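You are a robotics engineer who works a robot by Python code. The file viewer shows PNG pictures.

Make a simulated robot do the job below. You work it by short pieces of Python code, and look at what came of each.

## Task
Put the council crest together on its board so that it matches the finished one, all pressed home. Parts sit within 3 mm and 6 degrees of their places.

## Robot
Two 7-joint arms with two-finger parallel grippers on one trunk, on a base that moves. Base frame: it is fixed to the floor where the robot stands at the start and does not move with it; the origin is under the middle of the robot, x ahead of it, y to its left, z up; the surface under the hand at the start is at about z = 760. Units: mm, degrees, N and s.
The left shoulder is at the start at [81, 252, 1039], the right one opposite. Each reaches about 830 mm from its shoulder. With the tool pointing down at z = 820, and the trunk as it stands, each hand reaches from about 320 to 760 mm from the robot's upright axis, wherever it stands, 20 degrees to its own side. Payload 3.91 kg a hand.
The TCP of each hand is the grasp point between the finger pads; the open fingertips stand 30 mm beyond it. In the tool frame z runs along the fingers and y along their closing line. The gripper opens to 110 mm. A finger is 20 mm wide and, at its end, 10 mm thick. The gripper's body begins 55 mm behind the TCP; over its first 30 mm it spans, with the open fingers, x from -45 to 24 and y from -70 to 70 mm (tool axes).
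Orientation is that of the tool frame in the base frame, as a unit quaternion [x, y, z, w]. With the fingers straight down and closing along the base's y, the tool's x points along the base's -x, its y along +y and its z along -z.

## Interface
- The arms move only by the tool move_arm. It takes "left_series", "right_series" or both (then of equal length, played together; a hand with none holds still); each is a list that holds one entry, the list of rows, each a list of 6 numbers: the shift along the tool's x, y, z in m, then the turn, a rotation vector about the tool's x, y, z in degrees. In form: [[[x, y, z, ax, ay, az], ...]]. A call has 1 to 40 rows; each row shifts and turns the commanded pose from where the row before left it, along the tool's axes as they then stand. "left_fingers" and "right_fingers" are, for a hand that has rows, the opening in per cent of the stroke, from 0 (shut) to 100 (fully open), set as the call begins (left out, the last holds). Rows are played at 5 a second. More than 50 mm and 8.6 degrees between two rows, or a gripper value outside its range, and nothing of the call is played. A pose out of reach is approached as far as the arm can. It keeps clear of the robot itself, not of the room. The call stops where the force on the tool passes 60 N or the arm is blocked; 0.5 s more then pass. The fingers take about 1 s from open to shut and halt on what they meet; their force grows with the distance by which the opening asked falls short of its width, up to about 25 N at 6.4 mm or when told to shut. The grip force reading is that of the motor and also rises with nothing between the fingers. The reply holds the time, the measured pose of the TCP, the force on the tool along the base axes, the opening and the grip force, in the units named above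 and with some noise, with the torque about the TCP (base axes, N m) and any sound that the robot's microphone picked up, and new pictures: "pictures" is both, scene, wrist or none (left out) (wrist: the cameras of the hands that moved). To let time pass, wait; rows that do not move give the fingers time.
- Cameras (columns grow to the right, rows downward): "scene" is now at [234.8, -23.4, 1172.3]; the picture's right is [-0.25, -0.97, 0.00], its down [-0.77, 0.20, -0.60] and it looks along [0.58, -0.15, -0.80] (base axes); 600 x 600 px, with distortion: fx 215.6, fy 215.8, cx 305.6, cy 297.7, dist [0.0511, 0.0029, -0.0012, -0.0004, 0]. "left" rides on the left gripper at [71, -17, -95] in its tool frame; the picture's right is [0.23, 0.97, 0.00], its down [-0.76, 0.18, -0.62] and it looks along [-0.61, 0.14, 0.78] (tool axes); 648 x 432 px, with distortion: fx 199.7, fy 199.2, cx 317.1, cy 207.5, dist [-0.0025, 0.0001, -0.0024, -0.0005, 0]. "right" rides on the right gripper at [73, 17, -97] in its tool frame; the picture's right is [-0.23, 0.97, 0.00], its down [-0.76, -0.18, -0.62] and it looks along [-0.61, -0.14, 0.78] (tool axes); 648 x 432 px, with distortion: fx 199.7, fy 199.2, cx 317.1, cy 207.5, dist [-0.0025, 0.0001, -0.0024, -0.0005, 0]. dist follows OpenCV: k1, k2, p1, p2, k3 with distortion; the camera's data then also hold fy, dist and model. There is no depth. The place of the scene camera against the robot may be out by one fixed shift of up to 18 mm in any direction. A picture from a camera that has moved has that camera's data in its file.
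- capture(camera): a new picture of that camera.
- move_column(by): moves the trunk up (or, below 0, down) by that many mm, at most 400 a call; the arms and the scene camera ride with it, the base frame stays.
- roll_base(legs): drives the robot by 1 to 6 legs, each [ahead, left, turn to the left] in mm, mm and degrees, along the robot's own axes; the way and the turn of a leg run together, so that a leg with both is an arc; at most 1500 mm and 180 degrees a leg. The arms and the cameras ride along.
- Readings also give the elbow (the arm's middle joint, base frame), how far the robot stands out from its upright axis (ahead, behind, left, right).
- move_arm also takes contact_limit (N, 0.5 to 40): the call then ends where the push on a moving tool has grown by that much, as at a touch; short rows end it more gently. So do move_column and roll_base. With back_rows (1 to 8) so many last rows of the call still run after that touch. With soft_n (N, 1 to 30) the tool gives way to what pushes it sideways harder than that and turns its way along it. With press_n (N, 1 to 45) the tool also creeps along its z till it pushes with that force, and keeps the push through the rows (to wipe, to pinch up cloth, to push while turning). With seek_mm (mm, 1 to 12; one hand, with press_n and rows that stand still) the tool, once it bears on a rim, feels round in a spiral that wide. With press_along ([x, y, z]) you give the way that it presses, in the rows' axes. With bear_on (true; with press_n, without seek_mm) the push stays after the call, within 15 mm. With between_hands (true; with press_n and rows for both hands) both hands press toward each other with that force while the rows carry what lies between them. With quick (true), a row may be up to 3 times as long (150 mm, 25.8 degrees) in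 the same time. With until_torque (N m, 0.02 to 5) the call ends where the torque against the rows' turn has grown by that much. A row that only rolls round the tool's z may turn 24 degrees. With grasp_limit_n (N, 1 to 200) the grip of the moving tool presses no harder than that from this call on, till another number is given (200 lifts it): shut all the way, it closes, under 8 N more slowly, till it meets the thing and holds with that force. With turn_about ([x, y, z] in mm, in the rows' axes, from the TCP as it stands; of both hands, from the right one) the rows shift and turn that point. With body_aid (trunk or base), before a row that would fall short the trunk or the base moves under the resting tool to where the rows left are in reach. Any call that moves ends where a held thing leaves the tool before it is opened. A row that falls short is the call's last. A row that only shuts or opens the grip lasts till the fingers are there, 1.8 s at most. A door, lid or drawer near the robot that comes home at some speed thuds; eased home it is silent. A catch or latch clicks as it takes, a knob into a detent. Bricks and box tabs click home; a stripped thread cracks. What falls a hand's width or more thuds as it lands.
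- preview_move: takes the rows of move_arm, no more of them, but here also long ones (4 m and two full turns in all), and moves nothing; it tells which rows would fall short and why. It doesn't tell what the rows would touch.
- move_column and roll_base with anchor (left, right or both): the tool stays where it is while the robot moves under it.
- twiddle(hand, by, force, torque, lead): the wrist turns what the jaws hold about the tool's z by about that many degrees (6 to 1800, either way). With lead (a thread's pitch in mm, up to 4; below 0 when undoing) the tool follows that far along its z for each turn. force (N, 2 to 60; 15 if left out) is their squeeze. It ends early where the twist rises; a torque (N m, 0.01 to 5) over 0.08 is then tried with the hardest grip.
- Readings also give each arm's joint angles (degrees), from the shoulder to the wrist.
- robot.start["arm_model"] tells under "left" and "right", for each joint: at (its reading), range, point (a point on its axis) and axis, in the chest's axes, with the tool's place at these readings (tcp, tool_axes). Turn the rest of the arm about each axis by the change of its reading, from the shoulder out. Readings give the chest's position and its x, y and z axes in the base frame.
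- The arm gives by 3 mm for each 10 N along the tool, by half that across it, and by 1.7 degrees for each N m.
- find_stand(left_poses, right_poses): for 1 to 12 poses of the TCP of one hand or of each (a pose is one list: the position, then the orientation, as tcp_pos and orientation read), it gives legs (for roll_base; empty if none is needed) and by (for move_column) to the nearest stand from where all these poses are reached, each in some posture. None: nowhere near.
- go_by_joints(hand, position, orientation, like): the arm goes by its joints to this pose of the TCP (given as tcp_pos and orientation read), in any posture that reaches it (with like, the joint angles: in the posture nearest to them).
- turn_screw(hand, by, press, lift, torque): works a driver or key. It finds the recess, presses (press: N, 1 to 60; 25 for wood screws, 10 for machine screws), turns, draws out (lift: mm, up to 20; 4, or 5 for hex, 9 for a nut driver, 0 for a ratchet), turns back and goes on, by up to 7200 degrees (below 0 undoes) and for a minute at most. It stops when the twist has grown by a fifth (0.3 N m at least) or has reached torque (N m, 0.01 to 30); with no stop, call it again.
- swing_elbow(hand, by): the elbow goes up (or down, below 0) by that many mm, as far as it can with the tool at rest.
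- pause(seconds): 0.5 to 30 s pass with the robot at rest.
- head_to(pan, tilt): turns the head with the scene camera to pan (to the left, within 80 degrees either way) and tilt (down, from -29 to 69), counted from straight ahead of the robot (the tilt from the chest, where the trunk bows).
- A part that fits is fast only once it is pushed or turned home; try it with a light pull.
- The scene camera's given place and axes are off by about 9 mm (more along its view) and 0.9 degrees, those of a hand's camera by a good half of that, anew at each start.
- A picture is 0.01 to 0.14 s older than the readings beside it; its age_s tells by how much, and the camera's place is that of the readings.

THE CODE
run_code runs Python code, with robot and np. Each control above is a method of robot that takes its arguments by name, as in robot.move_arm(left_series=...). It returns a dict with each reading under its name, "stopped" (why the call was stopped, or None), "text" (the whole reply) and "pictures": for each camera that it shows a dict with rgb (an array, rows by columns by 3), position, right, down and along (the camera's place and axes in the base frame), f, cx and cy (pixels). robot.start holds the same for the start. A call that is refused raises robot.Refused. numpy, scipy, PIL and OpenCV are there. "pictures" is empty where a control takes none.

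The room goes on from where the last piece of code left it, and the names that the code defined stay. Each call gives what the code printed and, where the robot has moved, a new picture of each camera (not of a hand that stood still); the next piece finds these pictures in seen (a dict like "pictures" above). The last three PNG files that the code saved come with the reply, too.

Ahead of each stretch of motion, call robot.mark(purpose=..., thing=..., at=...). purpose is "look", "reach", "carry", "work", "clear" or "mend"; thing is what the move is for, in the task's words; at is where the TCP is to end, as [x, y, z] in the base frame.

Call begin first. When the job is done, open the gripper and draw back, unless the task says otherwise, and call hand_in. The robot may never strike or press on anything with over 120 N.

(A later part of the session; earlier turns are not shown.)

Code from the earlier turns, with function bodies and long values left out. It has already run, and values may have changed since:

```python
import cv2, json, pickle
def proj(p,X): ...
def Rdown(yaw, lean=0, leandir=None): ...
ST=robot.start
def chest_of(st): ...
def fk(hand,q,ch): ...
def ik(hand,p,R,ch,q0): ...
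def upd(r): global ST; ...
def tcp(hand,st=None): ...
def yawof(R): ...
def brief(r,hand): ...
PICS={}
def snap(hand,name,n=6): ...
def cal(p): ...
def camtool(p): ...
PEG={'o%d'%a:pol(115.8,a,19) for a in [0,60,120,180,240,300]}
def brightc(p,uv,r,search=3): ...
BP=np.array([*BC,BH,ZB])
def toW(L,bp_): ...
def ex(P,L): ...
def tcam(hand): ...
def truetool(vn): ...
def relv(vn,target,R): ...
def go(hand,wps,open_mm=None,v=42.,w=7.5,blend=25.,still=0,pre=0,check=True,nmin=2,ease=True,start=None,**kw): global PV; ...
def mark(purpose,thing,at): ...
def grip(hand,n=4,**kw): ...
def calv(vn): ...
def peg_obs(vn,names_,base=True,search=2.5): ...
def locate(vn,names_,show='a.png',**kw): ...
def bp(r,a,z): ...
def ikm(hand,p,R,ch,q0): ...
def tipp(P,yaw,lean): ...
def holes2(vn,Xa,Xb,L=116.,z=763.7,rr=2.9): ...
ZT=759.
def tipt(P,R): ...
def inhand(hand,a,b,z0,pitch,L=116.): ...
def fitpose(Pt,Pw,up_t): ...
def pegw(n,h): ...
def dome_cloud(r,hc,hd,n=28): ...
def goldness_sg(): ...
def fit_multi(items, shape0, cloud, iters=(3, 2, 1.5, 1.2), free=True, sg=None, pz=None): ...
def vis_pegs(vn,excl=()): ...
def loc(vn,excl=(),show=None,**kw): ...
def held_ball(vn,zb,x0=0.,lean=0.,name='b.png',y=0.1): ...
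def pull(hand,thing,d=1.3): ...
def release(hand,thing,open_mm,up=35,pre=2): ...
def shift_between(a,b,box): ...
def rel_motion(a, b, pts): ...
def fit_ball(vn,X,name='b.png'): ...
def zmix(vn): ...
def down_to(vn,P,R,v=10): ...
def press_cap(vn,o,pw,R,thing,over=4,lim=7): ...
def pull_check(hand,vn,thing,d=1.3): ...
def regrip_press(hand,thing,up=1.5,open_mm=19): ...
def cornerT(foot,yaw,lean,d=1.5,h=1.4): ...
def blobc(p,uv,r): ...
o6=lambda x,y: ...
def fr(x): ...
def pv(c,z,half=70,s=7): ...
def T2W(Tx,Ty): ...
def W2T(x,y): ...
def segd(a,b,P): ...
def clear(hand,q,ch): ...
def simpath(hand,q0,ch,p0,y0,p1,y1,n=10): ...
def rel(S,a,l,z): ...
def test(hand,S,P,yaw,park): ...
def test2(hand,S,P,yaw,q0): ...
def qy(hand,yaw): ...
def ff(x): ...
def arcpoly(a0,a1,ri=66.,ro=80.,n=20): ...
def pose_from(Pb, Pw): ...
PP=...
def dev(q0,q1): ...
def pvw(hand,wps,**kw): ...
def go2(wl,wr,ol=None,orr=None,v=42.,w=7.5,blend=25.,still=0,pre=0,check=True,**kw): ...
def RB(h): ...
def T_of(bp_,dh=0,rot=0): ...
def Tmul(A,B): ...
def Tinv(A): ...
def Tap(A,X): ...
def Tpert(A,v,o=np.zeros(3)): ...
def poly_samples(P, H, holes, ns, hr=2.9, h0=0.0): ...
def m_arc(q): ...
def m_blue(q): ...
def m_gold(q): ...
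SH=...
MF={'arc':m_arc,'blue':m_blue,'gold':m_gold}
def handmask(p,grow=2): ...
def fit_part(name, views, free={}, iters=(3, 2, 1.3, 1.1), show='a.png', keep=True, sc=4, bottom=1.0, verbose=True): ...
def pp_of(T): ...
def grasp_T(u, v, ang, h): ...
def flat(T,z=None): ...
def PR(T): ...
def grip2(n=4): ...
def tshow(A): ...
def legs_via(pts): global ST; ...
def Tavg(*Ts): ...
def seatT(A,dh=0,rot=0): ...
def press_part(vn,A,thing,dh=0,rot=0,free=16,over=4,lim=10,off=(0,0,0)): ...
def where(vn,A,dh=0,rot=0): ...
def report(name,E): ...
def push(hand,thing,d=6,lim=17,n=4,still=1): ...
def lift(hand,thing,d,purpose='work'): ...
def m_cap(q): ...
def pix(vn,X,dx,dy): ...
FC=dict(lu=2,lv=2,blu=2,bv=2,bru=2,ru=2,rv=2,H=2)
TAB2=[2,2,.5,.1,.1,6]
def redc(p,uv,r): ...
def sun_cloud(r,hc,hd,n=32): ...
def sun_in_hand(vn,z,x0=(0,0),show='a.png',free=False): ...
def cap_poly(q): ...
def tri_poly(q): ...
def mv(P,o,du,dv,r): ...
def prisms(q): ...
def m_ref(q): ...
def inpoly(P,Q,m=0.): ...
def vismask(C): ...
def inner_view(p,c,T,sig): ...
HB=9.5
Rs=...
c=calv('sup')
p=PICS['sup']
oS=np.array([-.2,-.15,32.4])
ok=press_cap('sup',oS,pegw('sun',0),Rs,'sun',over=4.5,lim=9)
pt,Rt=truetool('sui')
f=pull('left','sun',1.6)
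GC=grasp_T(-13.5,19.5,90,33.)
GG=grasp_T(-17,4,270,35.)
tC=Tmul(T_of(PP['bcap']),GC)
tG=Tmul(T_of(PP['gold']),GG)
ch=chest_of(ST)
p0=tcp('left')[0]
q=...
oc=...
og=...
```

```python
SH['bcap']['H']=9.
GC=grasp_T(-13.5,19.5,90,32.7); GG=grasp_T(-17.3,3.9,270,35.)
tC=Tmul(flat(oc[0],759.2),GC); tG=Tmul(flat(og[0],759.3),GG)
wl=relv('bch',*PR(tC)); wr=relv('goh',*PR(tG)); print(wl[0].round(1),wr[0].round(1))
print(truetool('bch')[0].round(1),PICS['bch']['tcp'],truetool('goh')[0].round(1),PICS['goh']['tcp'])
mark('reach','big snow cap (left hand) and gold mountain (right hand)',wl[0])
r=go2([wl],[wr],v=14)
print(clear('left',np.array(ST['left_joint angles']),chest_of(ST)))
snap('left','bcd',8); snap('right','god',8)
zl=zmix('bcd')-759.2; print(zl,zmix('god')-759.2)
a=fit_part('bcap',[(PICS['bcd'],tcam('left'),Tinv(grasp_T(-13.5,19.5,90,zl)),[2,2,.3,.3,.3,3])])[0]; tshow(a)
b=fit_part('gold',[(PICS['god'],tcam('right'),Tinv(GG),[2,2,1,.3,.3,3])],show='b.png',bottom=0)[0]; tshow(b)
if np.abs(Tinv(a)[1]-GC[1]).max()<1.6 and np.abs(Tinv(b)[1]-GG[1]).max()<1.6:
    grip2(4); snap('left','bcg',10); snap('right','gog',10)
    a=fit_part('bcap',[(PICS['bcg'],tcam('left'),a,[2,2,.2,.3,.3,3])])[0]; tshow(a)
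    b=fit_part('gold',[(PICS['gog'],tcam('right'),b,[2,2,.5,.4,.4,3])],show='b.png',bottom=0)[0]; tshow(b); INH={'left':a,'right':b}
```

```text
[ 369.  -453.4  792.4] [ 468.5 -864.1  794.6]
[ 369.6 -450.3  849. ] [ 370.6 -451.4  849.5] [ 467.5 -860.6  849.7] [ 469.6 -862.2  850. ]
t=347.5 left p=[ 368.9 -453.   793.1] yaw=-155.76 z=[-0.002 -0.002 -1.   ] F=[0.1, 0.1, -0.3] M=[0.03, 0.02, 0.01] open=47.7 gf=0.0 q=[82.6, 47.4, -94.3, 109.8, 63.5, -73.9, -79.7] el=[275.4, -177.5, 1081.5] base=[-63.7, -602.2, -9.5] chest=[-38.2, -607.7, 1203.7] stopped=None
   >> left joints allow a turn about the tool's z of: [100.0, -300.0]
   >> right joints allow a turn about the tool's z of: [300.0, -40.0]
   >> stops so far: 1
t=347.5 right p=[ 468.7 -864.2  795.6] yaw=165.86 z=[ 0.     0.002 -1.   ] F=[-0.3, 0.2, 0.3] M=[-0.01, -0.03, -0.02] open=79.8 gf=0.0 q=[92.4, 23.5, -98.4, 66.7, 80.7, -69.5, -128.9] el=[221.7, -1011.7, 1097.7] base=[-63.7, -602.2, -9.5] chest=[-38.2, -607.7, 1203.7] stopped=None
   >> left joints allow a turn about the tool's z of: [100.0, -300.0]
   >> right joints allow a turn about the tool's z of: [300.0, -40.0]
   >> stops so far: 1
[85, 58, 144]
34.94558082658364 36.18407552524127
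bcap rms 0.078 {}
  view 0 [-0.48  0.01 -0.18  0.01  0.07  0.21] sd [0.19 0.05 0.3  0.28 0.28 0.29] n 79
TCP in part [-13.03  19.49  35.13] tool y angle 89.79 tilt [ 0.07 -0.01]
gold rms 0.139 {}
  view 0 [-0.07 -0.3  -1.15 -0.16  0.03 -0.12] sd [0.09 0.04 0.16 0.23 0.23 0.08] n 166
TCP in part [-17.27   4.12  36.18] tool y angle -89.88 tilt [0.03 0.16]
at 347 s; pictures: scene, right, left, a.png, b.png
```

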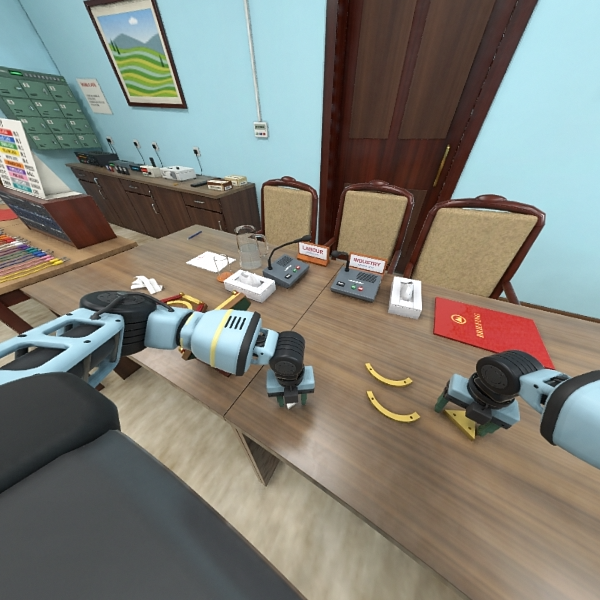

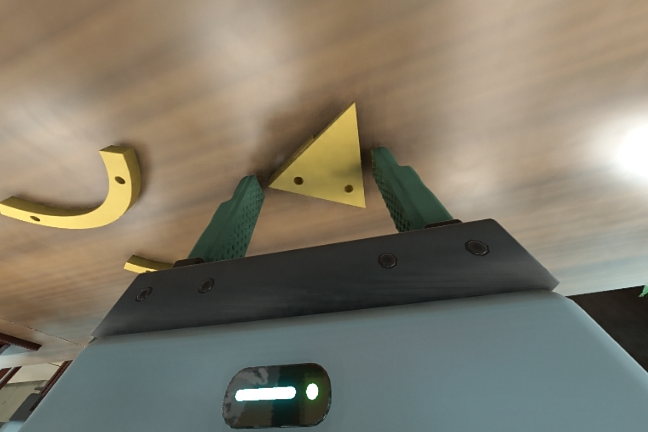

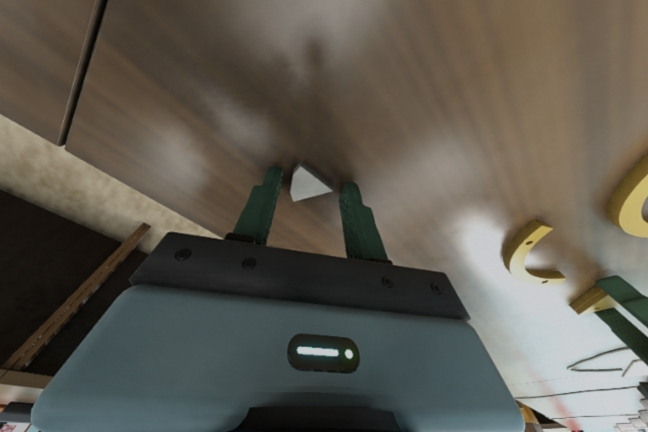

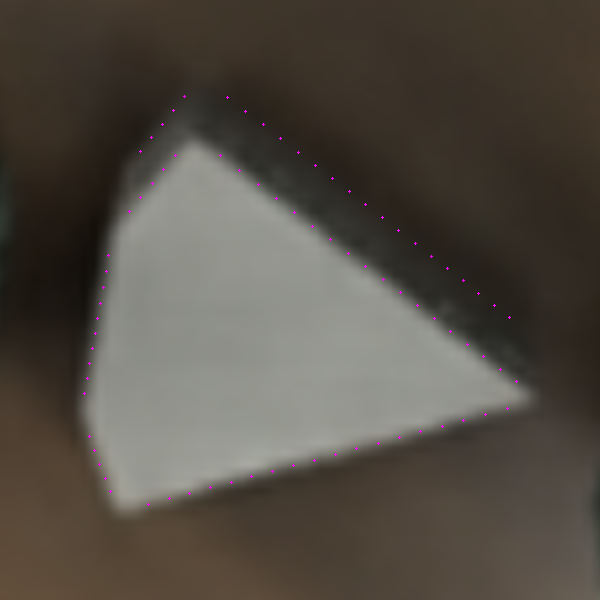

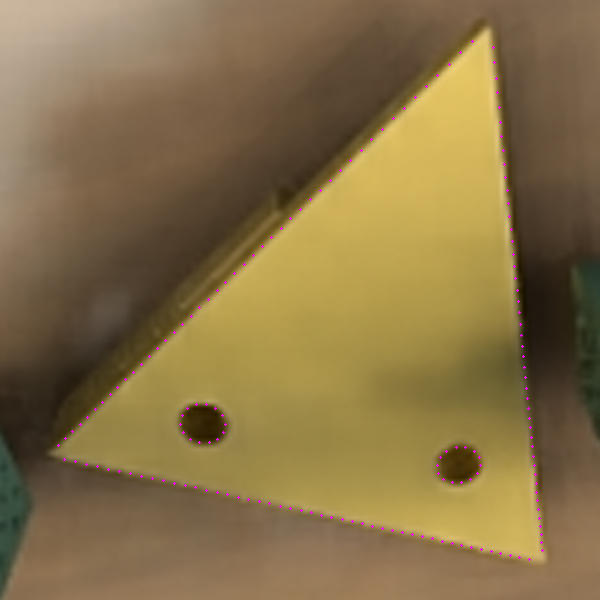

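```python
rel_motion('bch','bcd',[(u,v,759.2,14) for u,v in [(200,60),(260,40),(340,40),(400,60),(440,110),(230,110),(380,130),(480,60),(140,90),(420,170)]])
a1=fit_part('bcap',[(PICS['bcd'],tcam('left'),a,[2,2,3,.1,.1,3])],show=None)[0]; tshow(a1)
pl,Rl=tcp('left'); mark('reach','big snow cap',pl-[0,0,1.8])
r=go('left',[(pl-[0,0,1.8],Rl)],v=5)
grip2(4); snap('left','bcg',10); snap('right','gog',10); zl=zmix('bcg')-759.2; print(zl,PICS['bcg']['tcp'],camtool(PICS['bcg'])[0])
rel_motion('bcd','bcg',[(u,v,759.2,14) for u,v in [(200,60),(260,40),(340,40),(400,60),(440,110),(230,110),(380,130),(480,60),(140,90),(420,170)]])
a=fit_part('bcap',[(PICS['bcg'],tcam('left'),Tinv(grasp_T(-13.3,19.5,90,zl)),[2,2,.2,.3,.3,3])])[0]; tshow(a)
b=fit_part('gold',[(PICS['gog'],tcam('right'),b,[2,2,.5,.4,.4,3])],show='b.png',bottom=0)[0]; tshow(b); INH={'left':a,'right':b}
```

```text
bch bcd dTCP [12.05  1.43 -1.56] drot [-0.76  8.12  0.12] rms 3.08
bcap rms 0.07 {}
  view 0 [ 0.17  0.01 -0.29  0.   -0.   -0.  ] sd [0.26 0.05 0.42 0.1  0.1  0.28] n 79
TCP in part [-13.21  19.48  35.41] tool y angle 89.79 tilt [ 0.07 -0.01]
t=348.2 left p=[ 369.1 -453.   792.1] yaw=-155.76 z=[-0.001 -0.006 -1.   ] F=[-0.4, -0.6, -0.5] M=[-0.02, 0.01, -0.01] open=47.7 gf=0.0 q=[82.5, 47.3, -94.4, 109.6, 63.4, -73.7, -79.7] el=[273.7, -177.9, 1077.5] base=[-63.7, -602.2, -9.5] chest=[-38.2, -607.7, 1203.6] stopped=None
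   >> left joints allow a turn about the tool's z of: [100.0, -300.0]
   >> stops so far: 1
t=349.6 left p=[ 369.1 -453.1  791.8] yaw=-155.76 z=[-0.001 -0.004 -1.   ] F=[-0.3, -0.2, -0.2] M=[-0.01, 0.03, -0.01] open=32.5 gf=25.1 q=[82.5, 47.3, -94.4, 109.6, 63.3, -73.7, -79.7] el=[273.7, -177.9, 1077.5] base=[-63.7, -602.2, -9.5] chest=[-38.2, -607.7, 1203.6] stopped=None
   >> left joints allow a turn about the tool's z of: [100.0, -300.0]
   >> right joints allow a turn about the tool's z of: [300.0, -40.0]
   >> stops so far: 1
t=349.6 right p=[ 468.5 -864.1  795.6] yaw=165.75 z=[ 0.003 -0.004 -1.   ] F=[1.0, 1.2, 0.2] M=[-0.01, 0.0, 0.0] open=63.3 gf=24.4 q=[92.5, 23.4, -98.6, 66.9, 80.3, -69.6, -128.4] el=[221.6, -1012.2, 1097.0] base=[-63.7, -602.2, -9.5] chest=[-38.2, -607.7, 1203.6] stopped=None
   >> left joints allow a turn about the tool's z of: [100.0, -300.0]
   >> right joints allow a turn about the tool's z of: [300.0, -40.0]
   >> stops so far: 1
32.39996749062357 [ 369.1 -453.1  791.8] [ 368.63614423 -453.60771552  791.39993498]
bcd bcg dTCP [0.78 0.45 0.01] drot [-0.71  1.19  0.  ] rms 0.46
bcap rms 0.095 {}
  view 0 [-0.52 -0.08 -0.13 -0.01  0.22  0.17] sd [0.16 0.08 0.24 0.28 0.34 0.32] n 64
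TCP in part [-12.87  19.57  32.54] tool y angle 89.83 tilt [0.22 0.01]
gold rms 0.146 {}
  view 0 [ 0.2   0.37  0.1  -0.01  0.04  0.09] sd [0.1  0.04 0.18 0.26 0.26 0.08] n 147
TCP in part [-17.47   3.74  36.08] tool y angle -89.98 tilt [0.07 0.17]
at 350 s; pictures: scene, right, left, a.png, b.png
```

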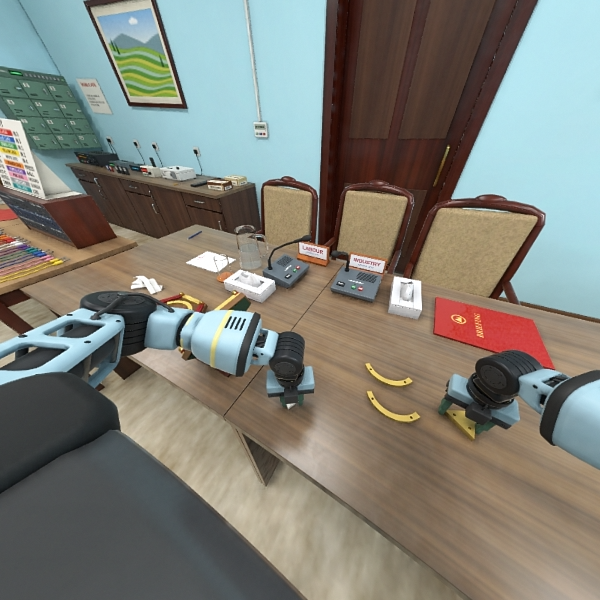

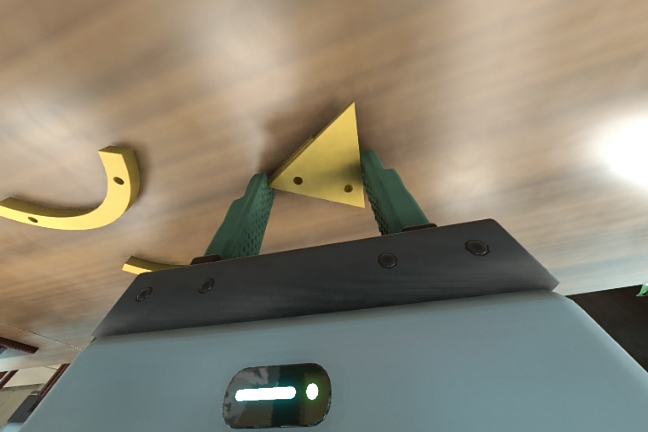

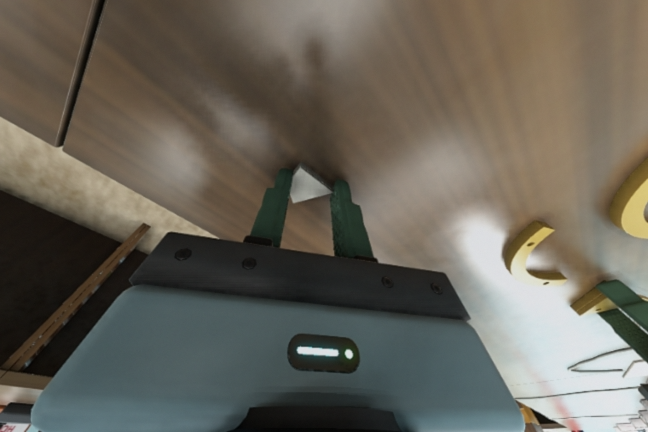

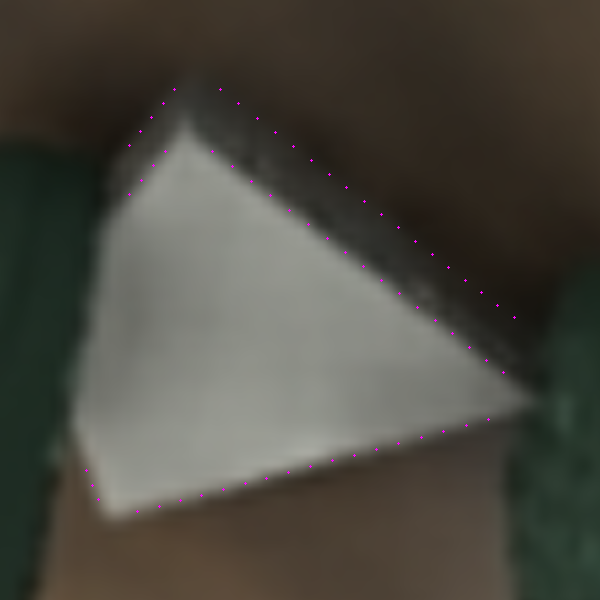

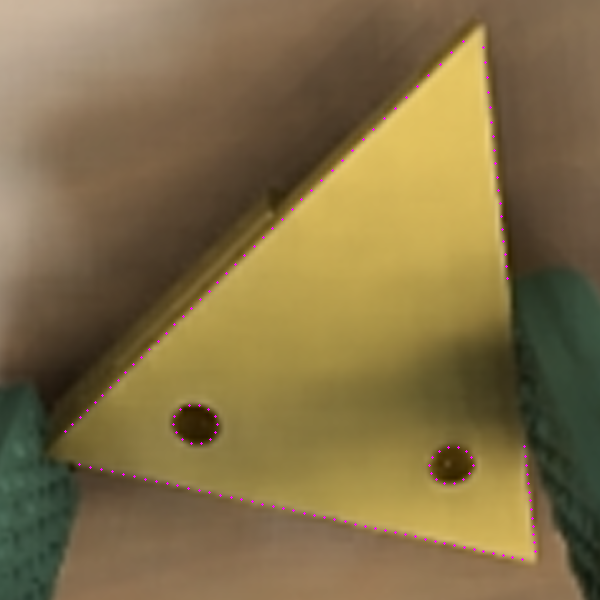

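```python
Sx=W2T(*ST['robot x, y, heading'][:2]); pl,Rl=tcp('left'); pr,Rr=tcp('right')
tg=seatT(INH['right'],0)
mark('carry','big snow cap (left hand) and gold mountain (right hand)',tg[1])
r=go2([(pl+[0,0,40],Rl),(rel(Sx,460,180,1095),Rdown(-105))],[(pr+[0,0,40],Rr),(rel(Sx,440,-220,1095),Rdown(100))])
print(clear('left',np.array(ST['left_joint angles']),chest_of(ST)))
snap('left','I0left',8); snap('right','I0right',6)
S2=np.array([35,275.])
if r['stopped'] is None and min(ST['left_elbow'][2],ST['right_elbow'][2])>1130 and ST['left_opening']>29 and ST['right_opening']>60:
    r=upd(robot.roll_base(legs=legs_via([S2]))); brief(r,'left'); brief(r,'right'); print(W2T(*ST['robot x, y, heading'][:2]))
    snap('left','J0left',10); snap('right','J0right',8)
    b1=fit_part('gold',[(PICS['J0right'],tcam('right'),b,[2,2,.5,.6,.6,3])],show='b.png',bottom=0)[0]; tshow(b1)
```

```text
t=352.5 left p=[ 419.8 -503.4 1093.8] yaw=-104.95 z=[ 0.  0. -1.] F=[-0.3, -1.2, -0.8] M=[0.0, -0.02, 0.03] open=32.5 gf=24.6 q=[113.5, 39.9, -78.7, 106.6, 96.4, -102.1, -28.0] el=[321.8, -215.7, 1217.9] base=[-63.7, -602.2, -9.5] chest=[-38.4, -608.4, 1201.9] stopped=None
   >> left joints allow a turn about the tool's z of: [140.0, -200.0]
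   >> right joints allow a turn about the tool's z of: [220.0, -130.0]
   >> stops so far: 1
t=352.5 right p=[ 333.5 -892.7 1094.8] yaw=99.98 z=[-0.003  0.003 -1.   ] F=[0.4, -0.7, -0.6] M=[0.05, 0.04, -0.03] open=63.4 gf=25.1 q=[120.0, 49.2, -86.0, 113.0, 100.6, -97.9, -44.2] el=[137.5, -1124.9, 1239.2] base=[-63.7, -602.2, -9.5] chest=[-38.4, -608.4, 1201.9] stopped=None
   >> left joints allow a turn about the tool's z of: [140.0, -200.0]
   >> right joints allow a turn about the tool's z of: [220.0, -130.0]
   >> stops so far: 1
[168, 178, 213]
t=360.4 left p=[ 562.3  359.9 1093.3] yaw=-105.37 z=[-0.    -0.003 -1.   ] F=[-1.0, 0.4, 0.2] M=[-0.01, -0.04, 0.01] open=32.5 gf=25.2 q=[113.4, 39.9, -78.7, 106.6, 96.3, -102.1, -28.2] el=[465.1, 645.1, 1214.5] base=[78.1, 261.9, -9.9] chest=[104.4, 256.9, 1202.9] stopped=None
   >> stops so far: 1
t=360.4 right p=[ 472.4  -30.  1094.4] yaw=99.49 z=[-0.004  0.001 -1.   ] F=[0.2, 0.4, -0.7] M=[-0.04, -0.03, -0.03] open=63.6 gf=24.8 q=[119.9, 49.1, -86.1, 113.0, 100.5, -97.9, -44.2] el=[273.7, -262.3, 1238.2] base=[78.1, 261.9, -9.9] chest=[104.4, 256.9, 1202.9] stopped=None
   >> stops so far: 1
[ 32.71400785 271.33192531]
gold rms 0.214 {}
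  view 0 [-0.16  0.02 -0.14  0.13 -0.01 -0.01] sd [0.14 0.05 0.21 0.32 0.33 0.1 ] n 146
TCP in part [-17.3    3.79  36.2 ] tool y angle -89.97 tilt [0.06 0.04]
at 360 s; pictures: scene, right, left, b.png
```

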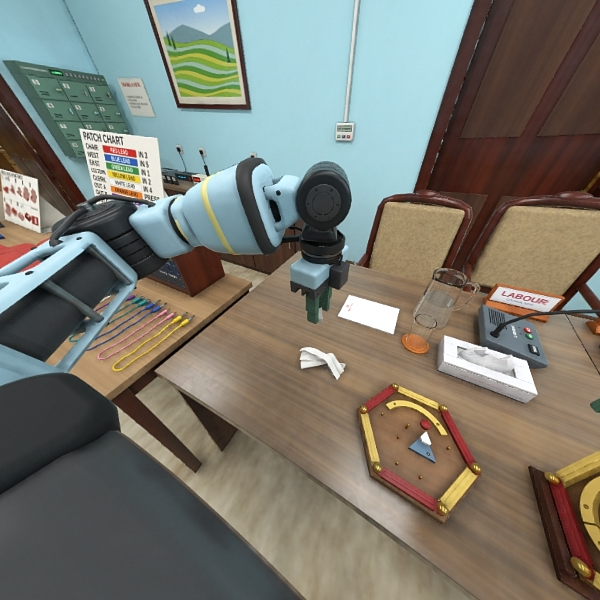

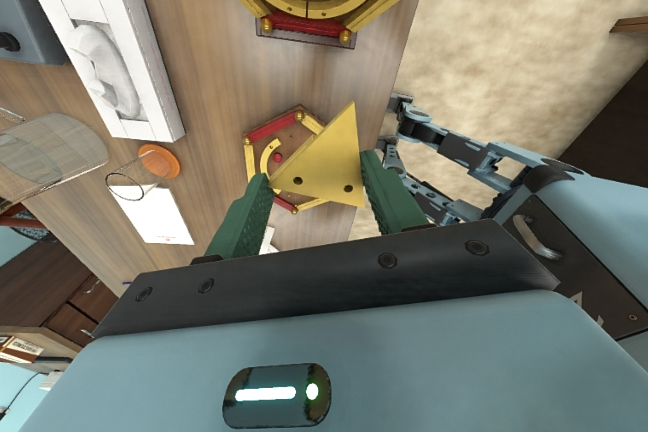

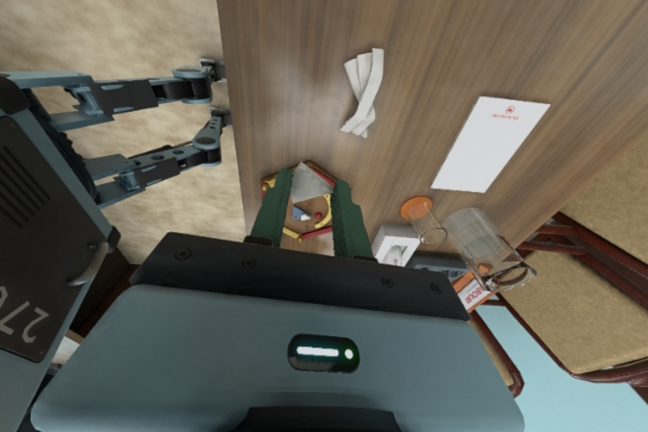

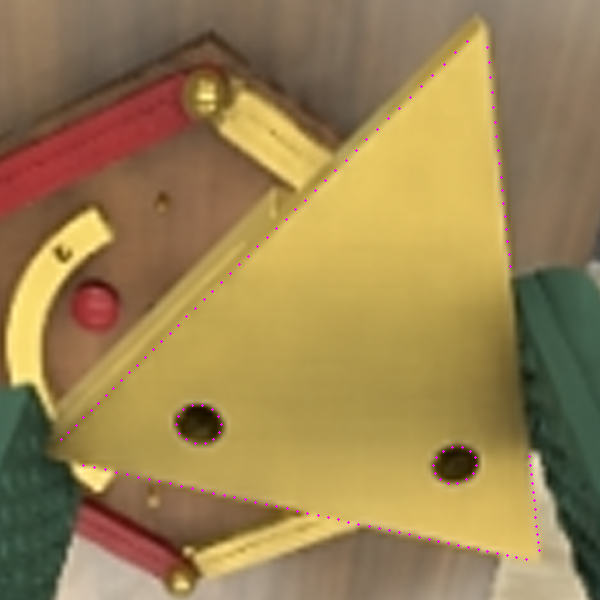

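```python
INH['right']=b
P,R=PR(seatT(b,0)); mark('carry','gold mountain',P)
r=go('right',[(np.r_[P[:2]+[-3,-15],990],Rdown(88)),(P+[0,0,36],Rdown(yawof(R)))],blend=60)
print(clear('right',np.array(ST['right_joint angles']),chest_of(ST)))
snap('right','gop',10); loc('gop',excl=('bT','bL','r48','r132','sun','gT','gL'))
b2=fit_part('gold',[(PICS['gop'],tcam('right'),b,[1,1,.3,.4,.4,2])],show=None,bottom=0)[0]; tshow(b2); report('gold',where('gop',b2))
def held_mask(vn,name,A,grow=3):
    p=PICS[vn]; X=MF[name](SH[name])[0]; uv=proj(tcam(p['hand']),Tap(A,X)); m=np.zeros(p['rgb'].shape[:2],np.uint8)
    if name=='arc':
        for q in uv: cv2.circle(m,tuple(np.round(q).astype(int).tolist()),11,1,-1)
    else: cv2.fillConvexPoly(m,cv2.convexHull(np.round(uv).astype(np.int32)),1)
    m=cv2.dilate(m,np.ones((2*grow+1,)*2,np.uint8))>0
    return lambda X,K,uv:~m[np.clip(np.round(uv[:,1]).astype(int),0,431),np.clip(np.round(uv[:,0]).astype(int),0,647)]
mk=held_mask('gop','gold',b2); c=calv('gop')
ob=fit_part('arc',[(PICS['gop'],c,T_of(BP,-.3),[1,1,.2,.2,.2,2],mk)],show='b.png',bottom=.3)[0]; report('arc',Tmul(Tinv(T_of(BP)),ob))
ob=fit_part('scap',[(PICS['gop'],c,T_of(BP,HB-.3),[1,1,.2,.2,.2,2],mk)],show='c.png',bottom=0)[0]; report('scap',Tmul(Tinv(T_of(BP,HB)),ob))
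```

```text
t=362.8 right p=[528.3 130.2 848.2] yaw=80.18 z=[-0.002 -0.004 -1.   ] F=[-0.2, -0.5, 1.2] M=[0.01, -0.02, -0.01] open=63.6 gf=24.9 q=[97.4, 18.9, -100.1, 91.0, 77.3, -76.4, -15.1] el=[379.2, -127.3, 1119.6] base=[78.0, 261.8, -9.9] chest=[104.8, 256.1, 1202.0] stopped=None
   >> right joints allow a turn about the tool's z of: [190.0, -150.0]
   >> stops so far: 1
[76, 86, 170]
['r168', 'r252', 'r288', 'r12']
gop shift [ 0.65  1.39 -0.67] rot [ 0.08 -0.08  0.16] rms 0.5 {'r168_b': 1.8}
  true tool [528.53 132.35 848.42] 80.37 [ 0.001  -0.0034 -1.    ]
gold rms 0.353 {}
  view 0 [1.22 0.17 1.35 0.42 1.37 0.09] sd [0.2  0.05 0.32 0.44 0.53 0.13] n 147
TCP in part [-19.34   3.79  34.54] tool y angle -90.07 tilt [ 1.45 -0.25]
gold off its seat (u,v,h) [-1.150e+00 -2.000e-02  3.703e+01] turn [0.34 1.26 0.13]
arc rms 0.152 {}
  view 0 [-0.59  0.01  0.02  0.02  0.27  0.43] sd [0.05 0.09 0.15 0.17 0.21 0.1 ] n 176
arc off its seat (u,v,h) [-0.59  0.01 -0.28] turn [0.02 0.27 0.43]
scap rms 0.117 {}
  view 0 [-0.02  0.18  0.06 -0.    0.01 -0.45] sd [0.08 0.11 0.21 0.2  0.2  0.45] n 56
scap off its seat (u,v,h) [-0.02  0.18 -0.24] turn [-0.    0.01 -0.45]
at 363 s; pictures: scene, right, b.png, c.png
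```

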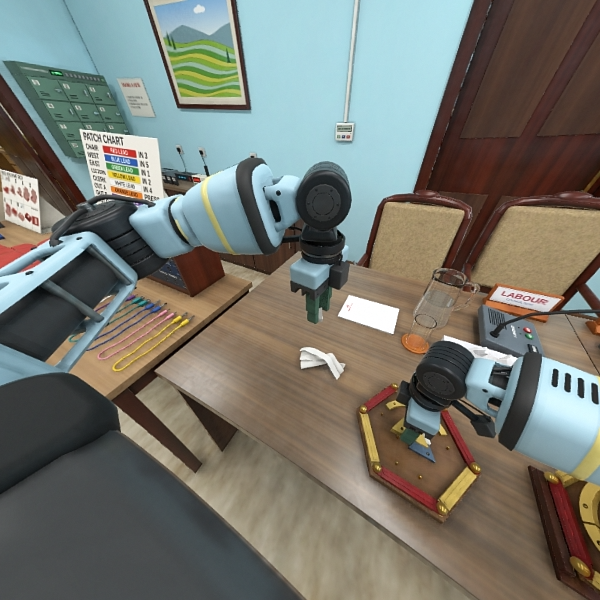

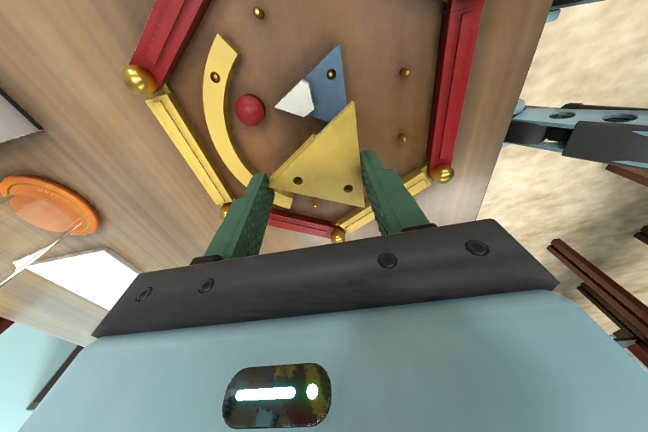

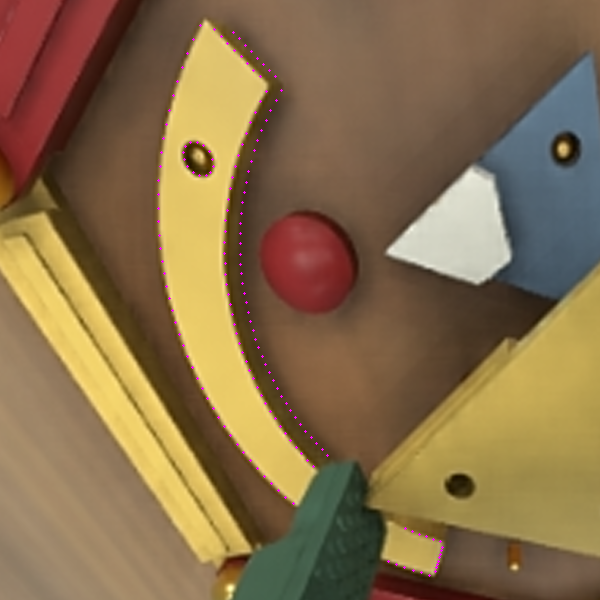

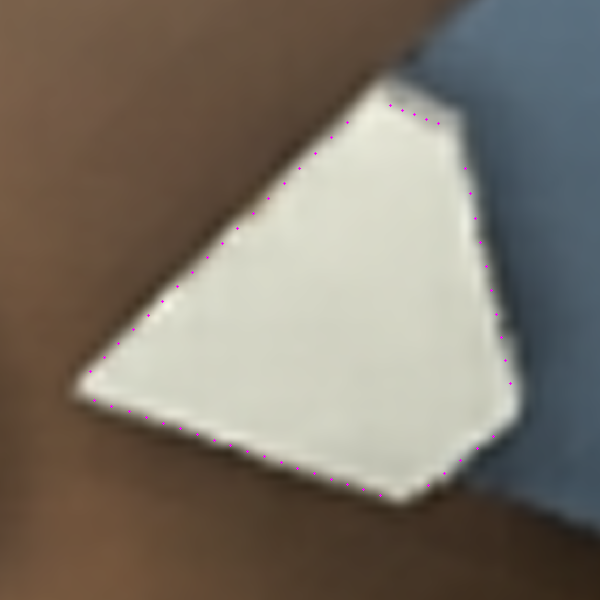

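```python
nr=lambda X,K,uv:~((K==0)&((X[:,0]+14)*64+(X[:,1]-36)*39>-60))
b2=fit_part('gold',[(PICS['gop'],tcam('right'),b,[1,1,.3,.4,.4,2],nr)],show='b.png',bottom=0,iters=(1.5,1.1))[0]; tshow(b2)
print(shift_between('gog','gop',(292,174,305,187)),shift_between('gog','gop',(342,182,355,195)))
if np.abs(Tinv(b2)[1]-Tinv(b)[1]).max()<.6:
    INH['right']=Tavg(b,b2); report('gold',where('gop',INH['right']))
    ok=press_part('gop',INH['right'],'gold mountain',free=23,over=5,lim=13); print(ok)
    snap('right','goi',10); loc('goi',excl=('bT','bL','r48','r132','sun','gT','gL','r168'),show=None)
    b3=fit_part('gold',[(PICS['goi'],tcam('right'),b2,[1,1,.5,.5,.5,2],nr)],show='b.png',bottom=0)[0]; tshow(b3); report('gold',where('goi',b3))
```

```text
gold rms 0.172 {}
  view 0 [-0.1   0.03 -0.12  0.13  0.05 -0.02] sd [0.17 0.05 0.22 0.27 0.3  0.09] n 104
TCP in part [-17.4    3.78  36.18] tool y angle -89.95 tilt [0.12 0.04]
(array([-0.08, -0.12]), 0.986) (array([0.01, 0.16]), 0.87)
gold off its seat (u,v,h) [-2.41 -0.17 35.61] turn [-0.02 -0.09  0.03]
seat [528.28 129.89 812.81] 80.34
t=366.4 right p=[528.  126.7 813. ] yaw=80.34 z=[-0.001  0.002 -1.   ] F=[1.6, -0.7, 11.4] M=[-0.03, 0.13, -0.02] open=63.4 gf=24.8 q=[93.7, 18.2, -101.3, 87.7, 74.6, -73.4, -16.6] el=[374.6, -121.2, 1098.7] base=[78.0, 261.8, -9.9] chest=[103.4, 256.1, 1202.5] stopped=None
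   >> right joints allow a turn about the tool's z of: [240.0, -150.0]
   >> stops so far: 1
False
['r252', 'r288', 'r12']
goi shift [-0.46  1.22 -0.83] rot [0.01 0.02 0.02] rms 0.26 {'r288_t': 0.9}
  true tool [527.89 129.45 811.96] 80.36 [-1.4e-03  4.0e-04 -1.0e+00]
gold rms 0.193 {}
  view 0 [-0.04  0.04 -0.05  0.25  0.16 -0.11] sd [0.21 0.05 0.29 0.32 0.37 0.1 ] n 102
TCP in part [-17.46   3.86  36.18] tool y angle -89.84 tilt [ 0.28 -0.21]
gold off its seat (u,v,h) [ 0.36 -0.34 -0.94] turn [ 0.13  0.29 -0.1 ]
at 366 s; pictures: scene, right, b.png
```

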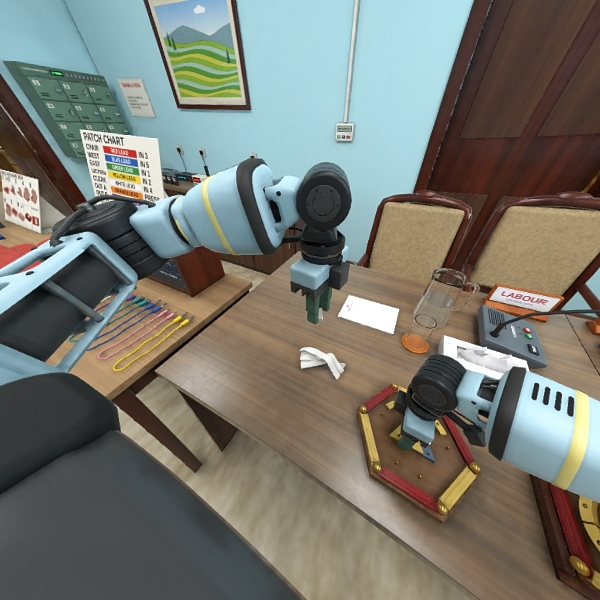

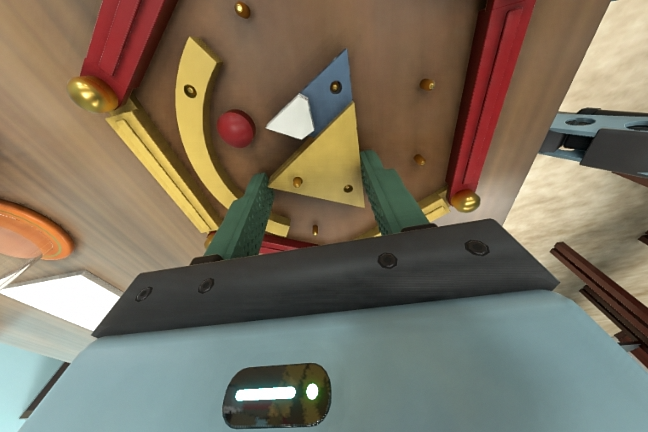

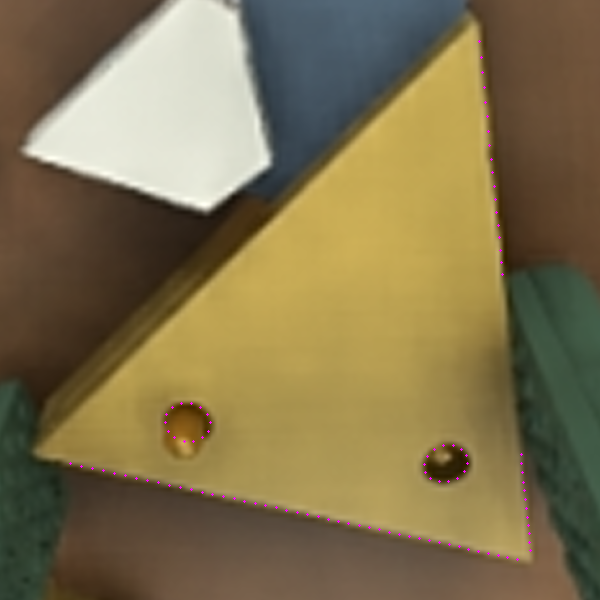

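```python
release('right','gold mountain',72,up=44)
snap('right','gor',8)
a=INH['left']
o=fit_part('bcap',[(PICS[v],tcam('left'),a,[1,1,.3,.2,.2,2]) for v in ['I0left','J0left','bcg']],free=dict(H=.7),show='c.png',bottom=1.4,iters=(1.5,1.2,1.1))
for T in o: tshow(T)
a=Tavg(*o); HG=14.9
Sx=W2T(*ST['robot x, y, heading'][:2]); pr,Rr=tcp('right')
P,R=PR(seatT(a,HG)); R=Rdown(yawof(R)); mark('carry','big snow cap',P)
r=go2([(np.r_[P[:2]+[10,150],1040],R),(np.r_[P[:2],910],R),(P+[0,0,22],R)],[(pr+[0,-30,160],Rdown(75)),(rel(Sx,440,-270,1095),Rdown(62))],orr=32,blend=60)
snap('left','bcp',10); loc('bcp',excl=('bT','bL','r48','r132','sun','gT','gL'),show=None)
a2=fit_part('bcap',[(PICS['bcp'],tcam('left'),a,[1,1,.2,.2,.2,2])],show='b.png',bottom=1.4,iters=(1.5,1.2,1.1))[0]; tshow(a2); report('bcap',where('bcp',a2,HG))
mk=held_mask('bcp','bcap',a2); c=calv('bcp')
ob=fit_part('arc',[(PICS['bcp'],c,T_of(BP,-.3),[1,1,.5,.2,.2,2],mk)],show=None,bottom=.3,verbose=False)[0]; report('arc',Tmul(Tinv(T_of(BP)),ob))
ob=fit_part('gold',[(PICS['bcp'],c,T_of(BP,-.5),[1,1,.7,.2,.2,2],lambda X,K,uv:mk(X,K,uv)&~((K==2)&(X[:,1]>0)))],show='a.png',bottom=0)[0]; report('gold',Tmul(Tinv(T_of(BP)),ob))
```

```text
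t=368.6 right p=[526.8 127.6 852. ] yaw=80.34 z=[ 0.  0. -1.] F=[0.2, 0.3, 0.3] M=[-0.01, 0.0, 0.01] open=72.1 gf=0.1 q=[96.9, 19.8, -98.9, 92.1, 76.7, -77.3, -15.2] el=[371.9, -132.5, 1116.8] base=[78.0, 261.8, -9.9] chest=[104.3, 255.1, 1201.8] stopped=None
   >> right joints allow a turn about the tool's z of: [190.0, -150.0]
   >> stops so far: 1
bcap rms 0.147 {'H': (8.86, 0.13)}
  view 0 [ 0.22  0.03 -0.23  0.02  0.03 -0.13] sd [0.2  0.07 0.36 0.2  0.19 0.29] n 66
  view 1 [-0.02  0.07  0.03  0.01  0.03 -0.1 ] sd [0.16 0.08 0.27 0.2  0.2  0.31] n 67
  view 2 [ 0.16  0.03 -0.12  0.    0.04  0.02] sd [0.19 0.08 0.28 0.19 0.19 0.31] n 64
TCP in part [-13.11  19.56  32.76] tool y angle 89.96 tilt [ 0.25 -0.01]
TCP in part [-12.86  19.51  32.51] tool y angle 89.94 tilt [ 0.24 -0.  ]
TCP in part [-13.05  19.55  32.66] tool y angle 89.81 tilt [0.26 0.01]
t=371.2 left p=[544.  122.4 845.4] yaw=-99.98 z=[-0.003 -0.005 -1.   ] F=[0.0, -0.5, 0.6] M=[-0.03, 0.03, -0.01] open=32.5 gf=25.3 q=[93.0, -0.1, -94.1, 70.2, 75.0, -80.3, -18.2] el=[472.1, 420.4, 1091.5] base=[78.1, 261.8, -9.9] chest=[104.6, 255.0, 1201.3] stopped=None
   >> left joints allow a turn about the tool's z of: [150.0, -210.0]
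   >> right joints allow a turn about the tool's z of: [190.0, -160.0]
   >> stops so far: 1
t=371.2 right p=[ 467.9  -80.2 1095.1] yaw=61.85 z=[-0.002  0.003 -1.   ] F=[-0.4, 0.1, 0.8] M=[0.02, 0.03, -0.02] open=32.4 gf=0.0 q=[118.4, 55.9, -84.1, 112.5, 99.4, -99.8, -13.8] el=[242.6, -288.8, 1224.7] base=[78.1, 261.8, -9.9] chest=[104.6, 255.0, 1201.3] stopped=None
   >> left joints allow a turn about the tool's z of: [150.0, -210.0]
   >> right joints allow a turn about the tool's z of: [190.0, -160.0]
   >> stops so far: 1
['r168', 'r252', 'r288', 'r12']
bcp shift [-0.65  1.77  0.62] rot [-0.02  0.05  0.17] rms 0.14 {}
  true tool [543.22 124.76 845.56] -99.87 [-0.001  -0.0059 -1.    ]
bcap rms 0.234 {}
  view 0 [ 0.12  0.1  -0.11 -0.    0.06  0.04] sd [0.14 0.08 0.22 0.19 0.2  0.31] n 66
TCP in part [-13.15  19.43  32.76] tool y angle 89.86 tilt [ 0.31 -0.  ]
bcap off its seat (u,v,h) [-1.73 -0.08 21.22] turn [ 0.01 -0.03 -0.04]
arc off its seat (u,v,h) [-0.43 -0.31 -0.45] turn [0.07 0.05 0.25]
gold rms 0.115 {}
  view 0 [ 0.13 -0.3   0.32 -0.   -0.01 -0.06] sd [0.19 0.09 0.44 0.19 0.19 0.1 ] n 110
gold off its seat (u,v,h) [ 0.13 -0.3  -0.18] turn [-0.   -0.01 -0.06]
at 371 s; pictures: scene, right, left, c.png, b.png, a.png
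```

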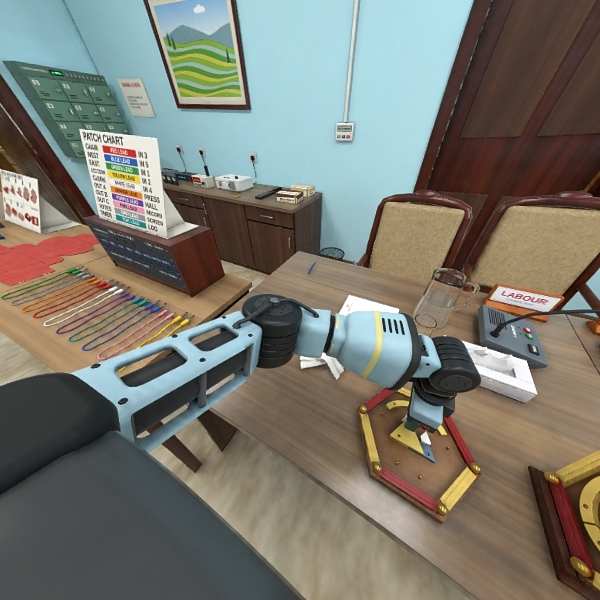

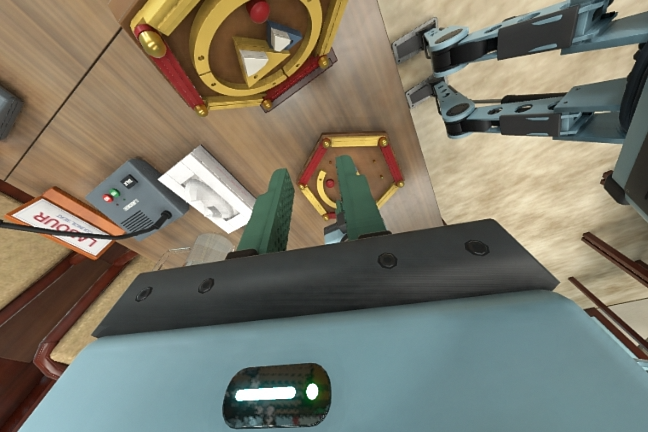

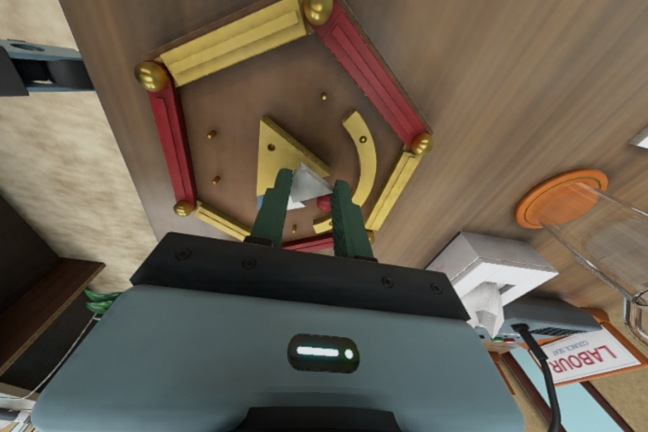

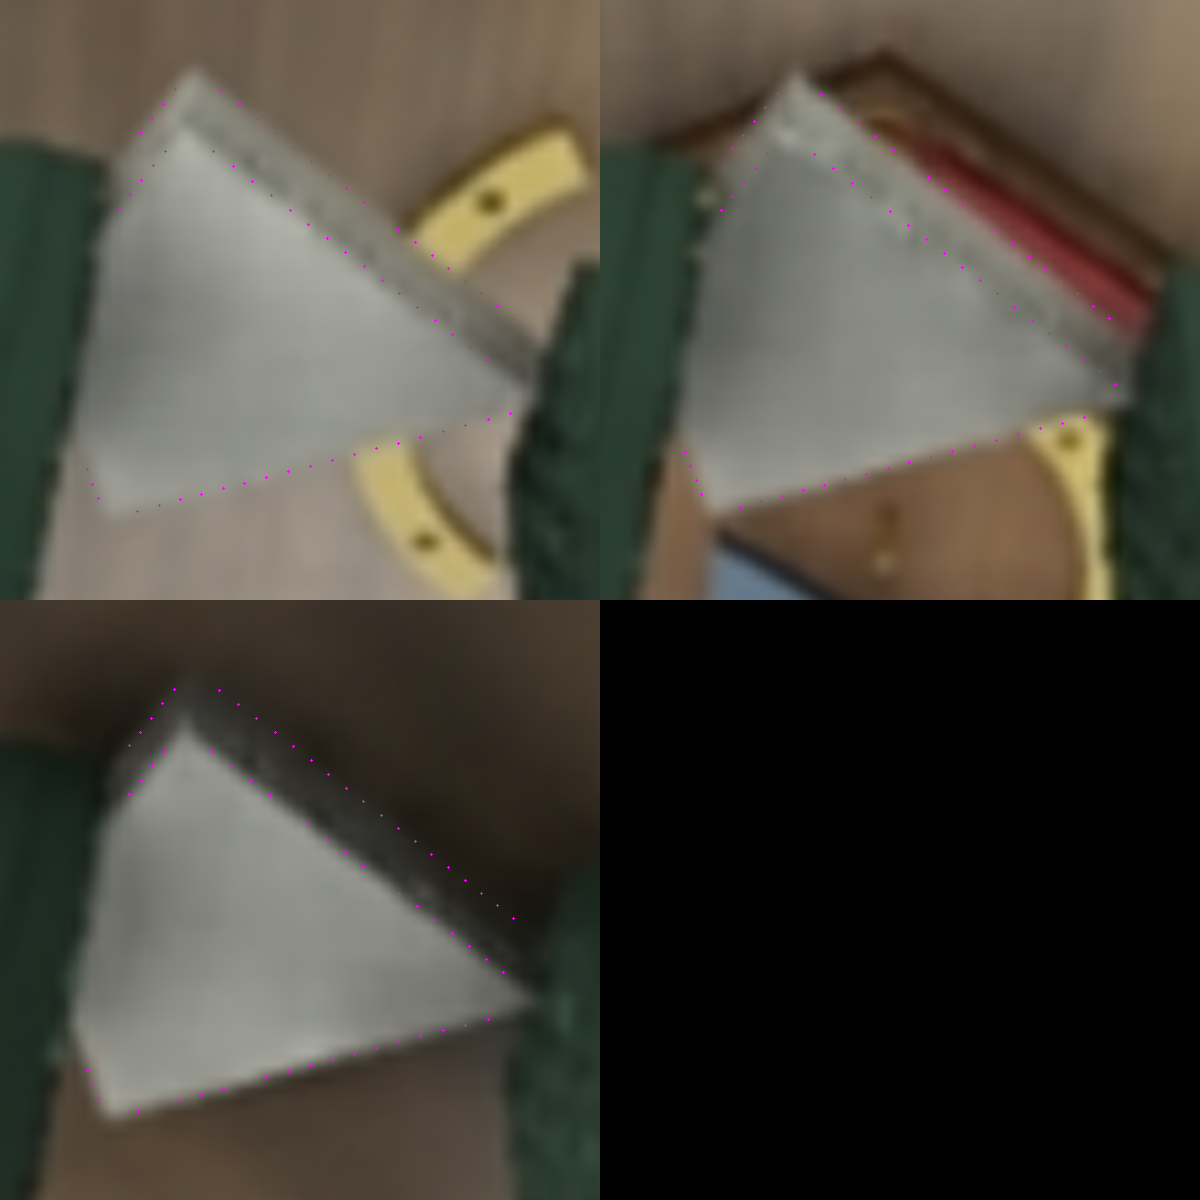

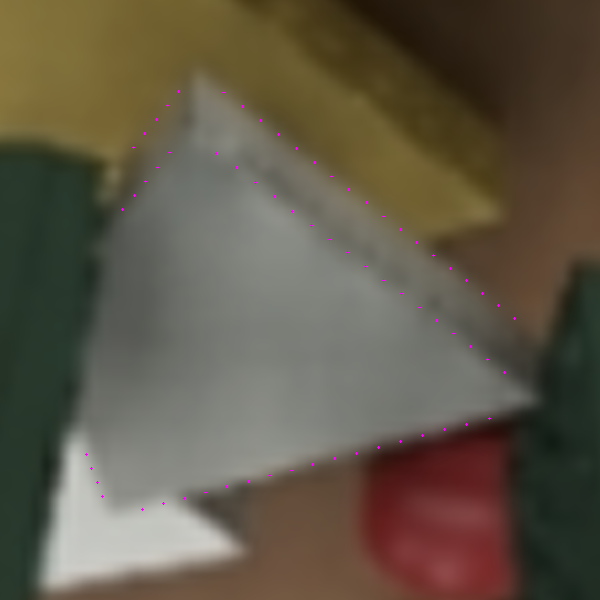

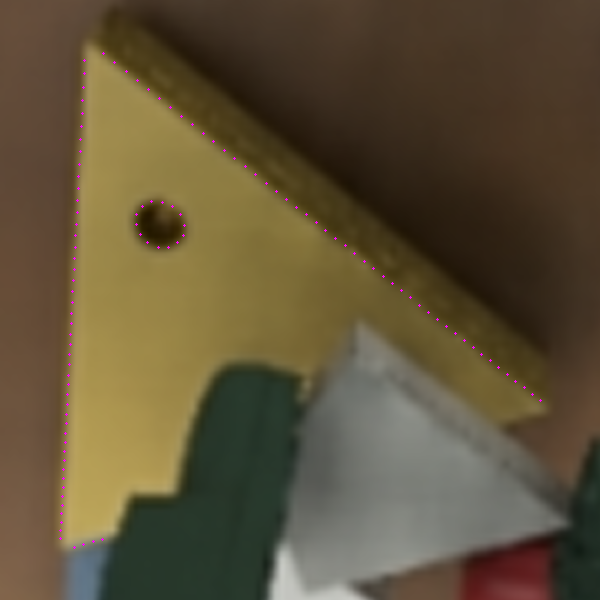

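```python
HG=15.1; INH['left']=Tavg(a,a2)
ok=press_part('bcp',INH['left'],'big snow cap',dh=HG,free=8,over=4.5,lim=9); print(ok)
snap('left','bci',10); loc('bci',excl=('bT','bL','r48','r132','sun','gT','gL'),show=None)
a3=fit_part('bcap',[(PICS['bci'],tcam('left'),a2,[1,1,.2,.2,.2,2])],show='b.png',bottom=1,iters=(1.5,1.2,1.1))[0]; tshow(a3); report('bcap',where('bci',a3,HG))
```

```text
seat [543.05 122.95 824.48] -99.81
t=374.1 left p=[544.  120.1 826.9] yaw=-99.98 z=[-0.003 -0.005 -1.   ] F=[-0.9, 0.0, 0.2] M=[-0.01, 0.01, 0.0] open=32.5 gf=25.0 q=[91.0, -1.3, -94.7, 67.3, 73.6, -78.7, -19.4] el=[467.0, 411.5, 1081.8] base=[78.0, 261.8, -9.9] chest=[104.3, 255.1, 1201.3] stopped=stopped in row 12 (left hand): the force on the tool changed by as much as was asked; the commanded pose now lies on the row's line, as far along as the tool got
   >> left joints allow a turn about the tool's z of: [150.0, -210.0]
   >> stops so far: 1
   >> stopped in row 12 (left hand): the force on the tool changed by as much as was asked; the commanded pose now lies on the row's line, as far along as the tool got
False
['r168', 'r252', 'r288', 'r12']
bci shift [ 0.27  1.77 -0.14] rot [ 0.01 -0.01  0.18] rms 0.16 {}
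  true tool [543.35 122.55 825.56] -99.82 [ 4.0e-04 -4.1e-03 -1.0e+00]
bcap rms 0.152 {}
  view 0 [-0.02 -0.02  0.   -0.01 -0.03 -0.09] sd [0.13 0.07 0.18 0.19 0.19 0.29] n 66
TCP in part [-13.13  19.45  32.76] tool y angle 89.95 tilt [0.28 0.01]
bcap off its seat (u,v,h) [0.36 0.42 1.01] turn [ 0.05  0.05 -0.08]
at 374 s; pictures: scene, left, b.png
```

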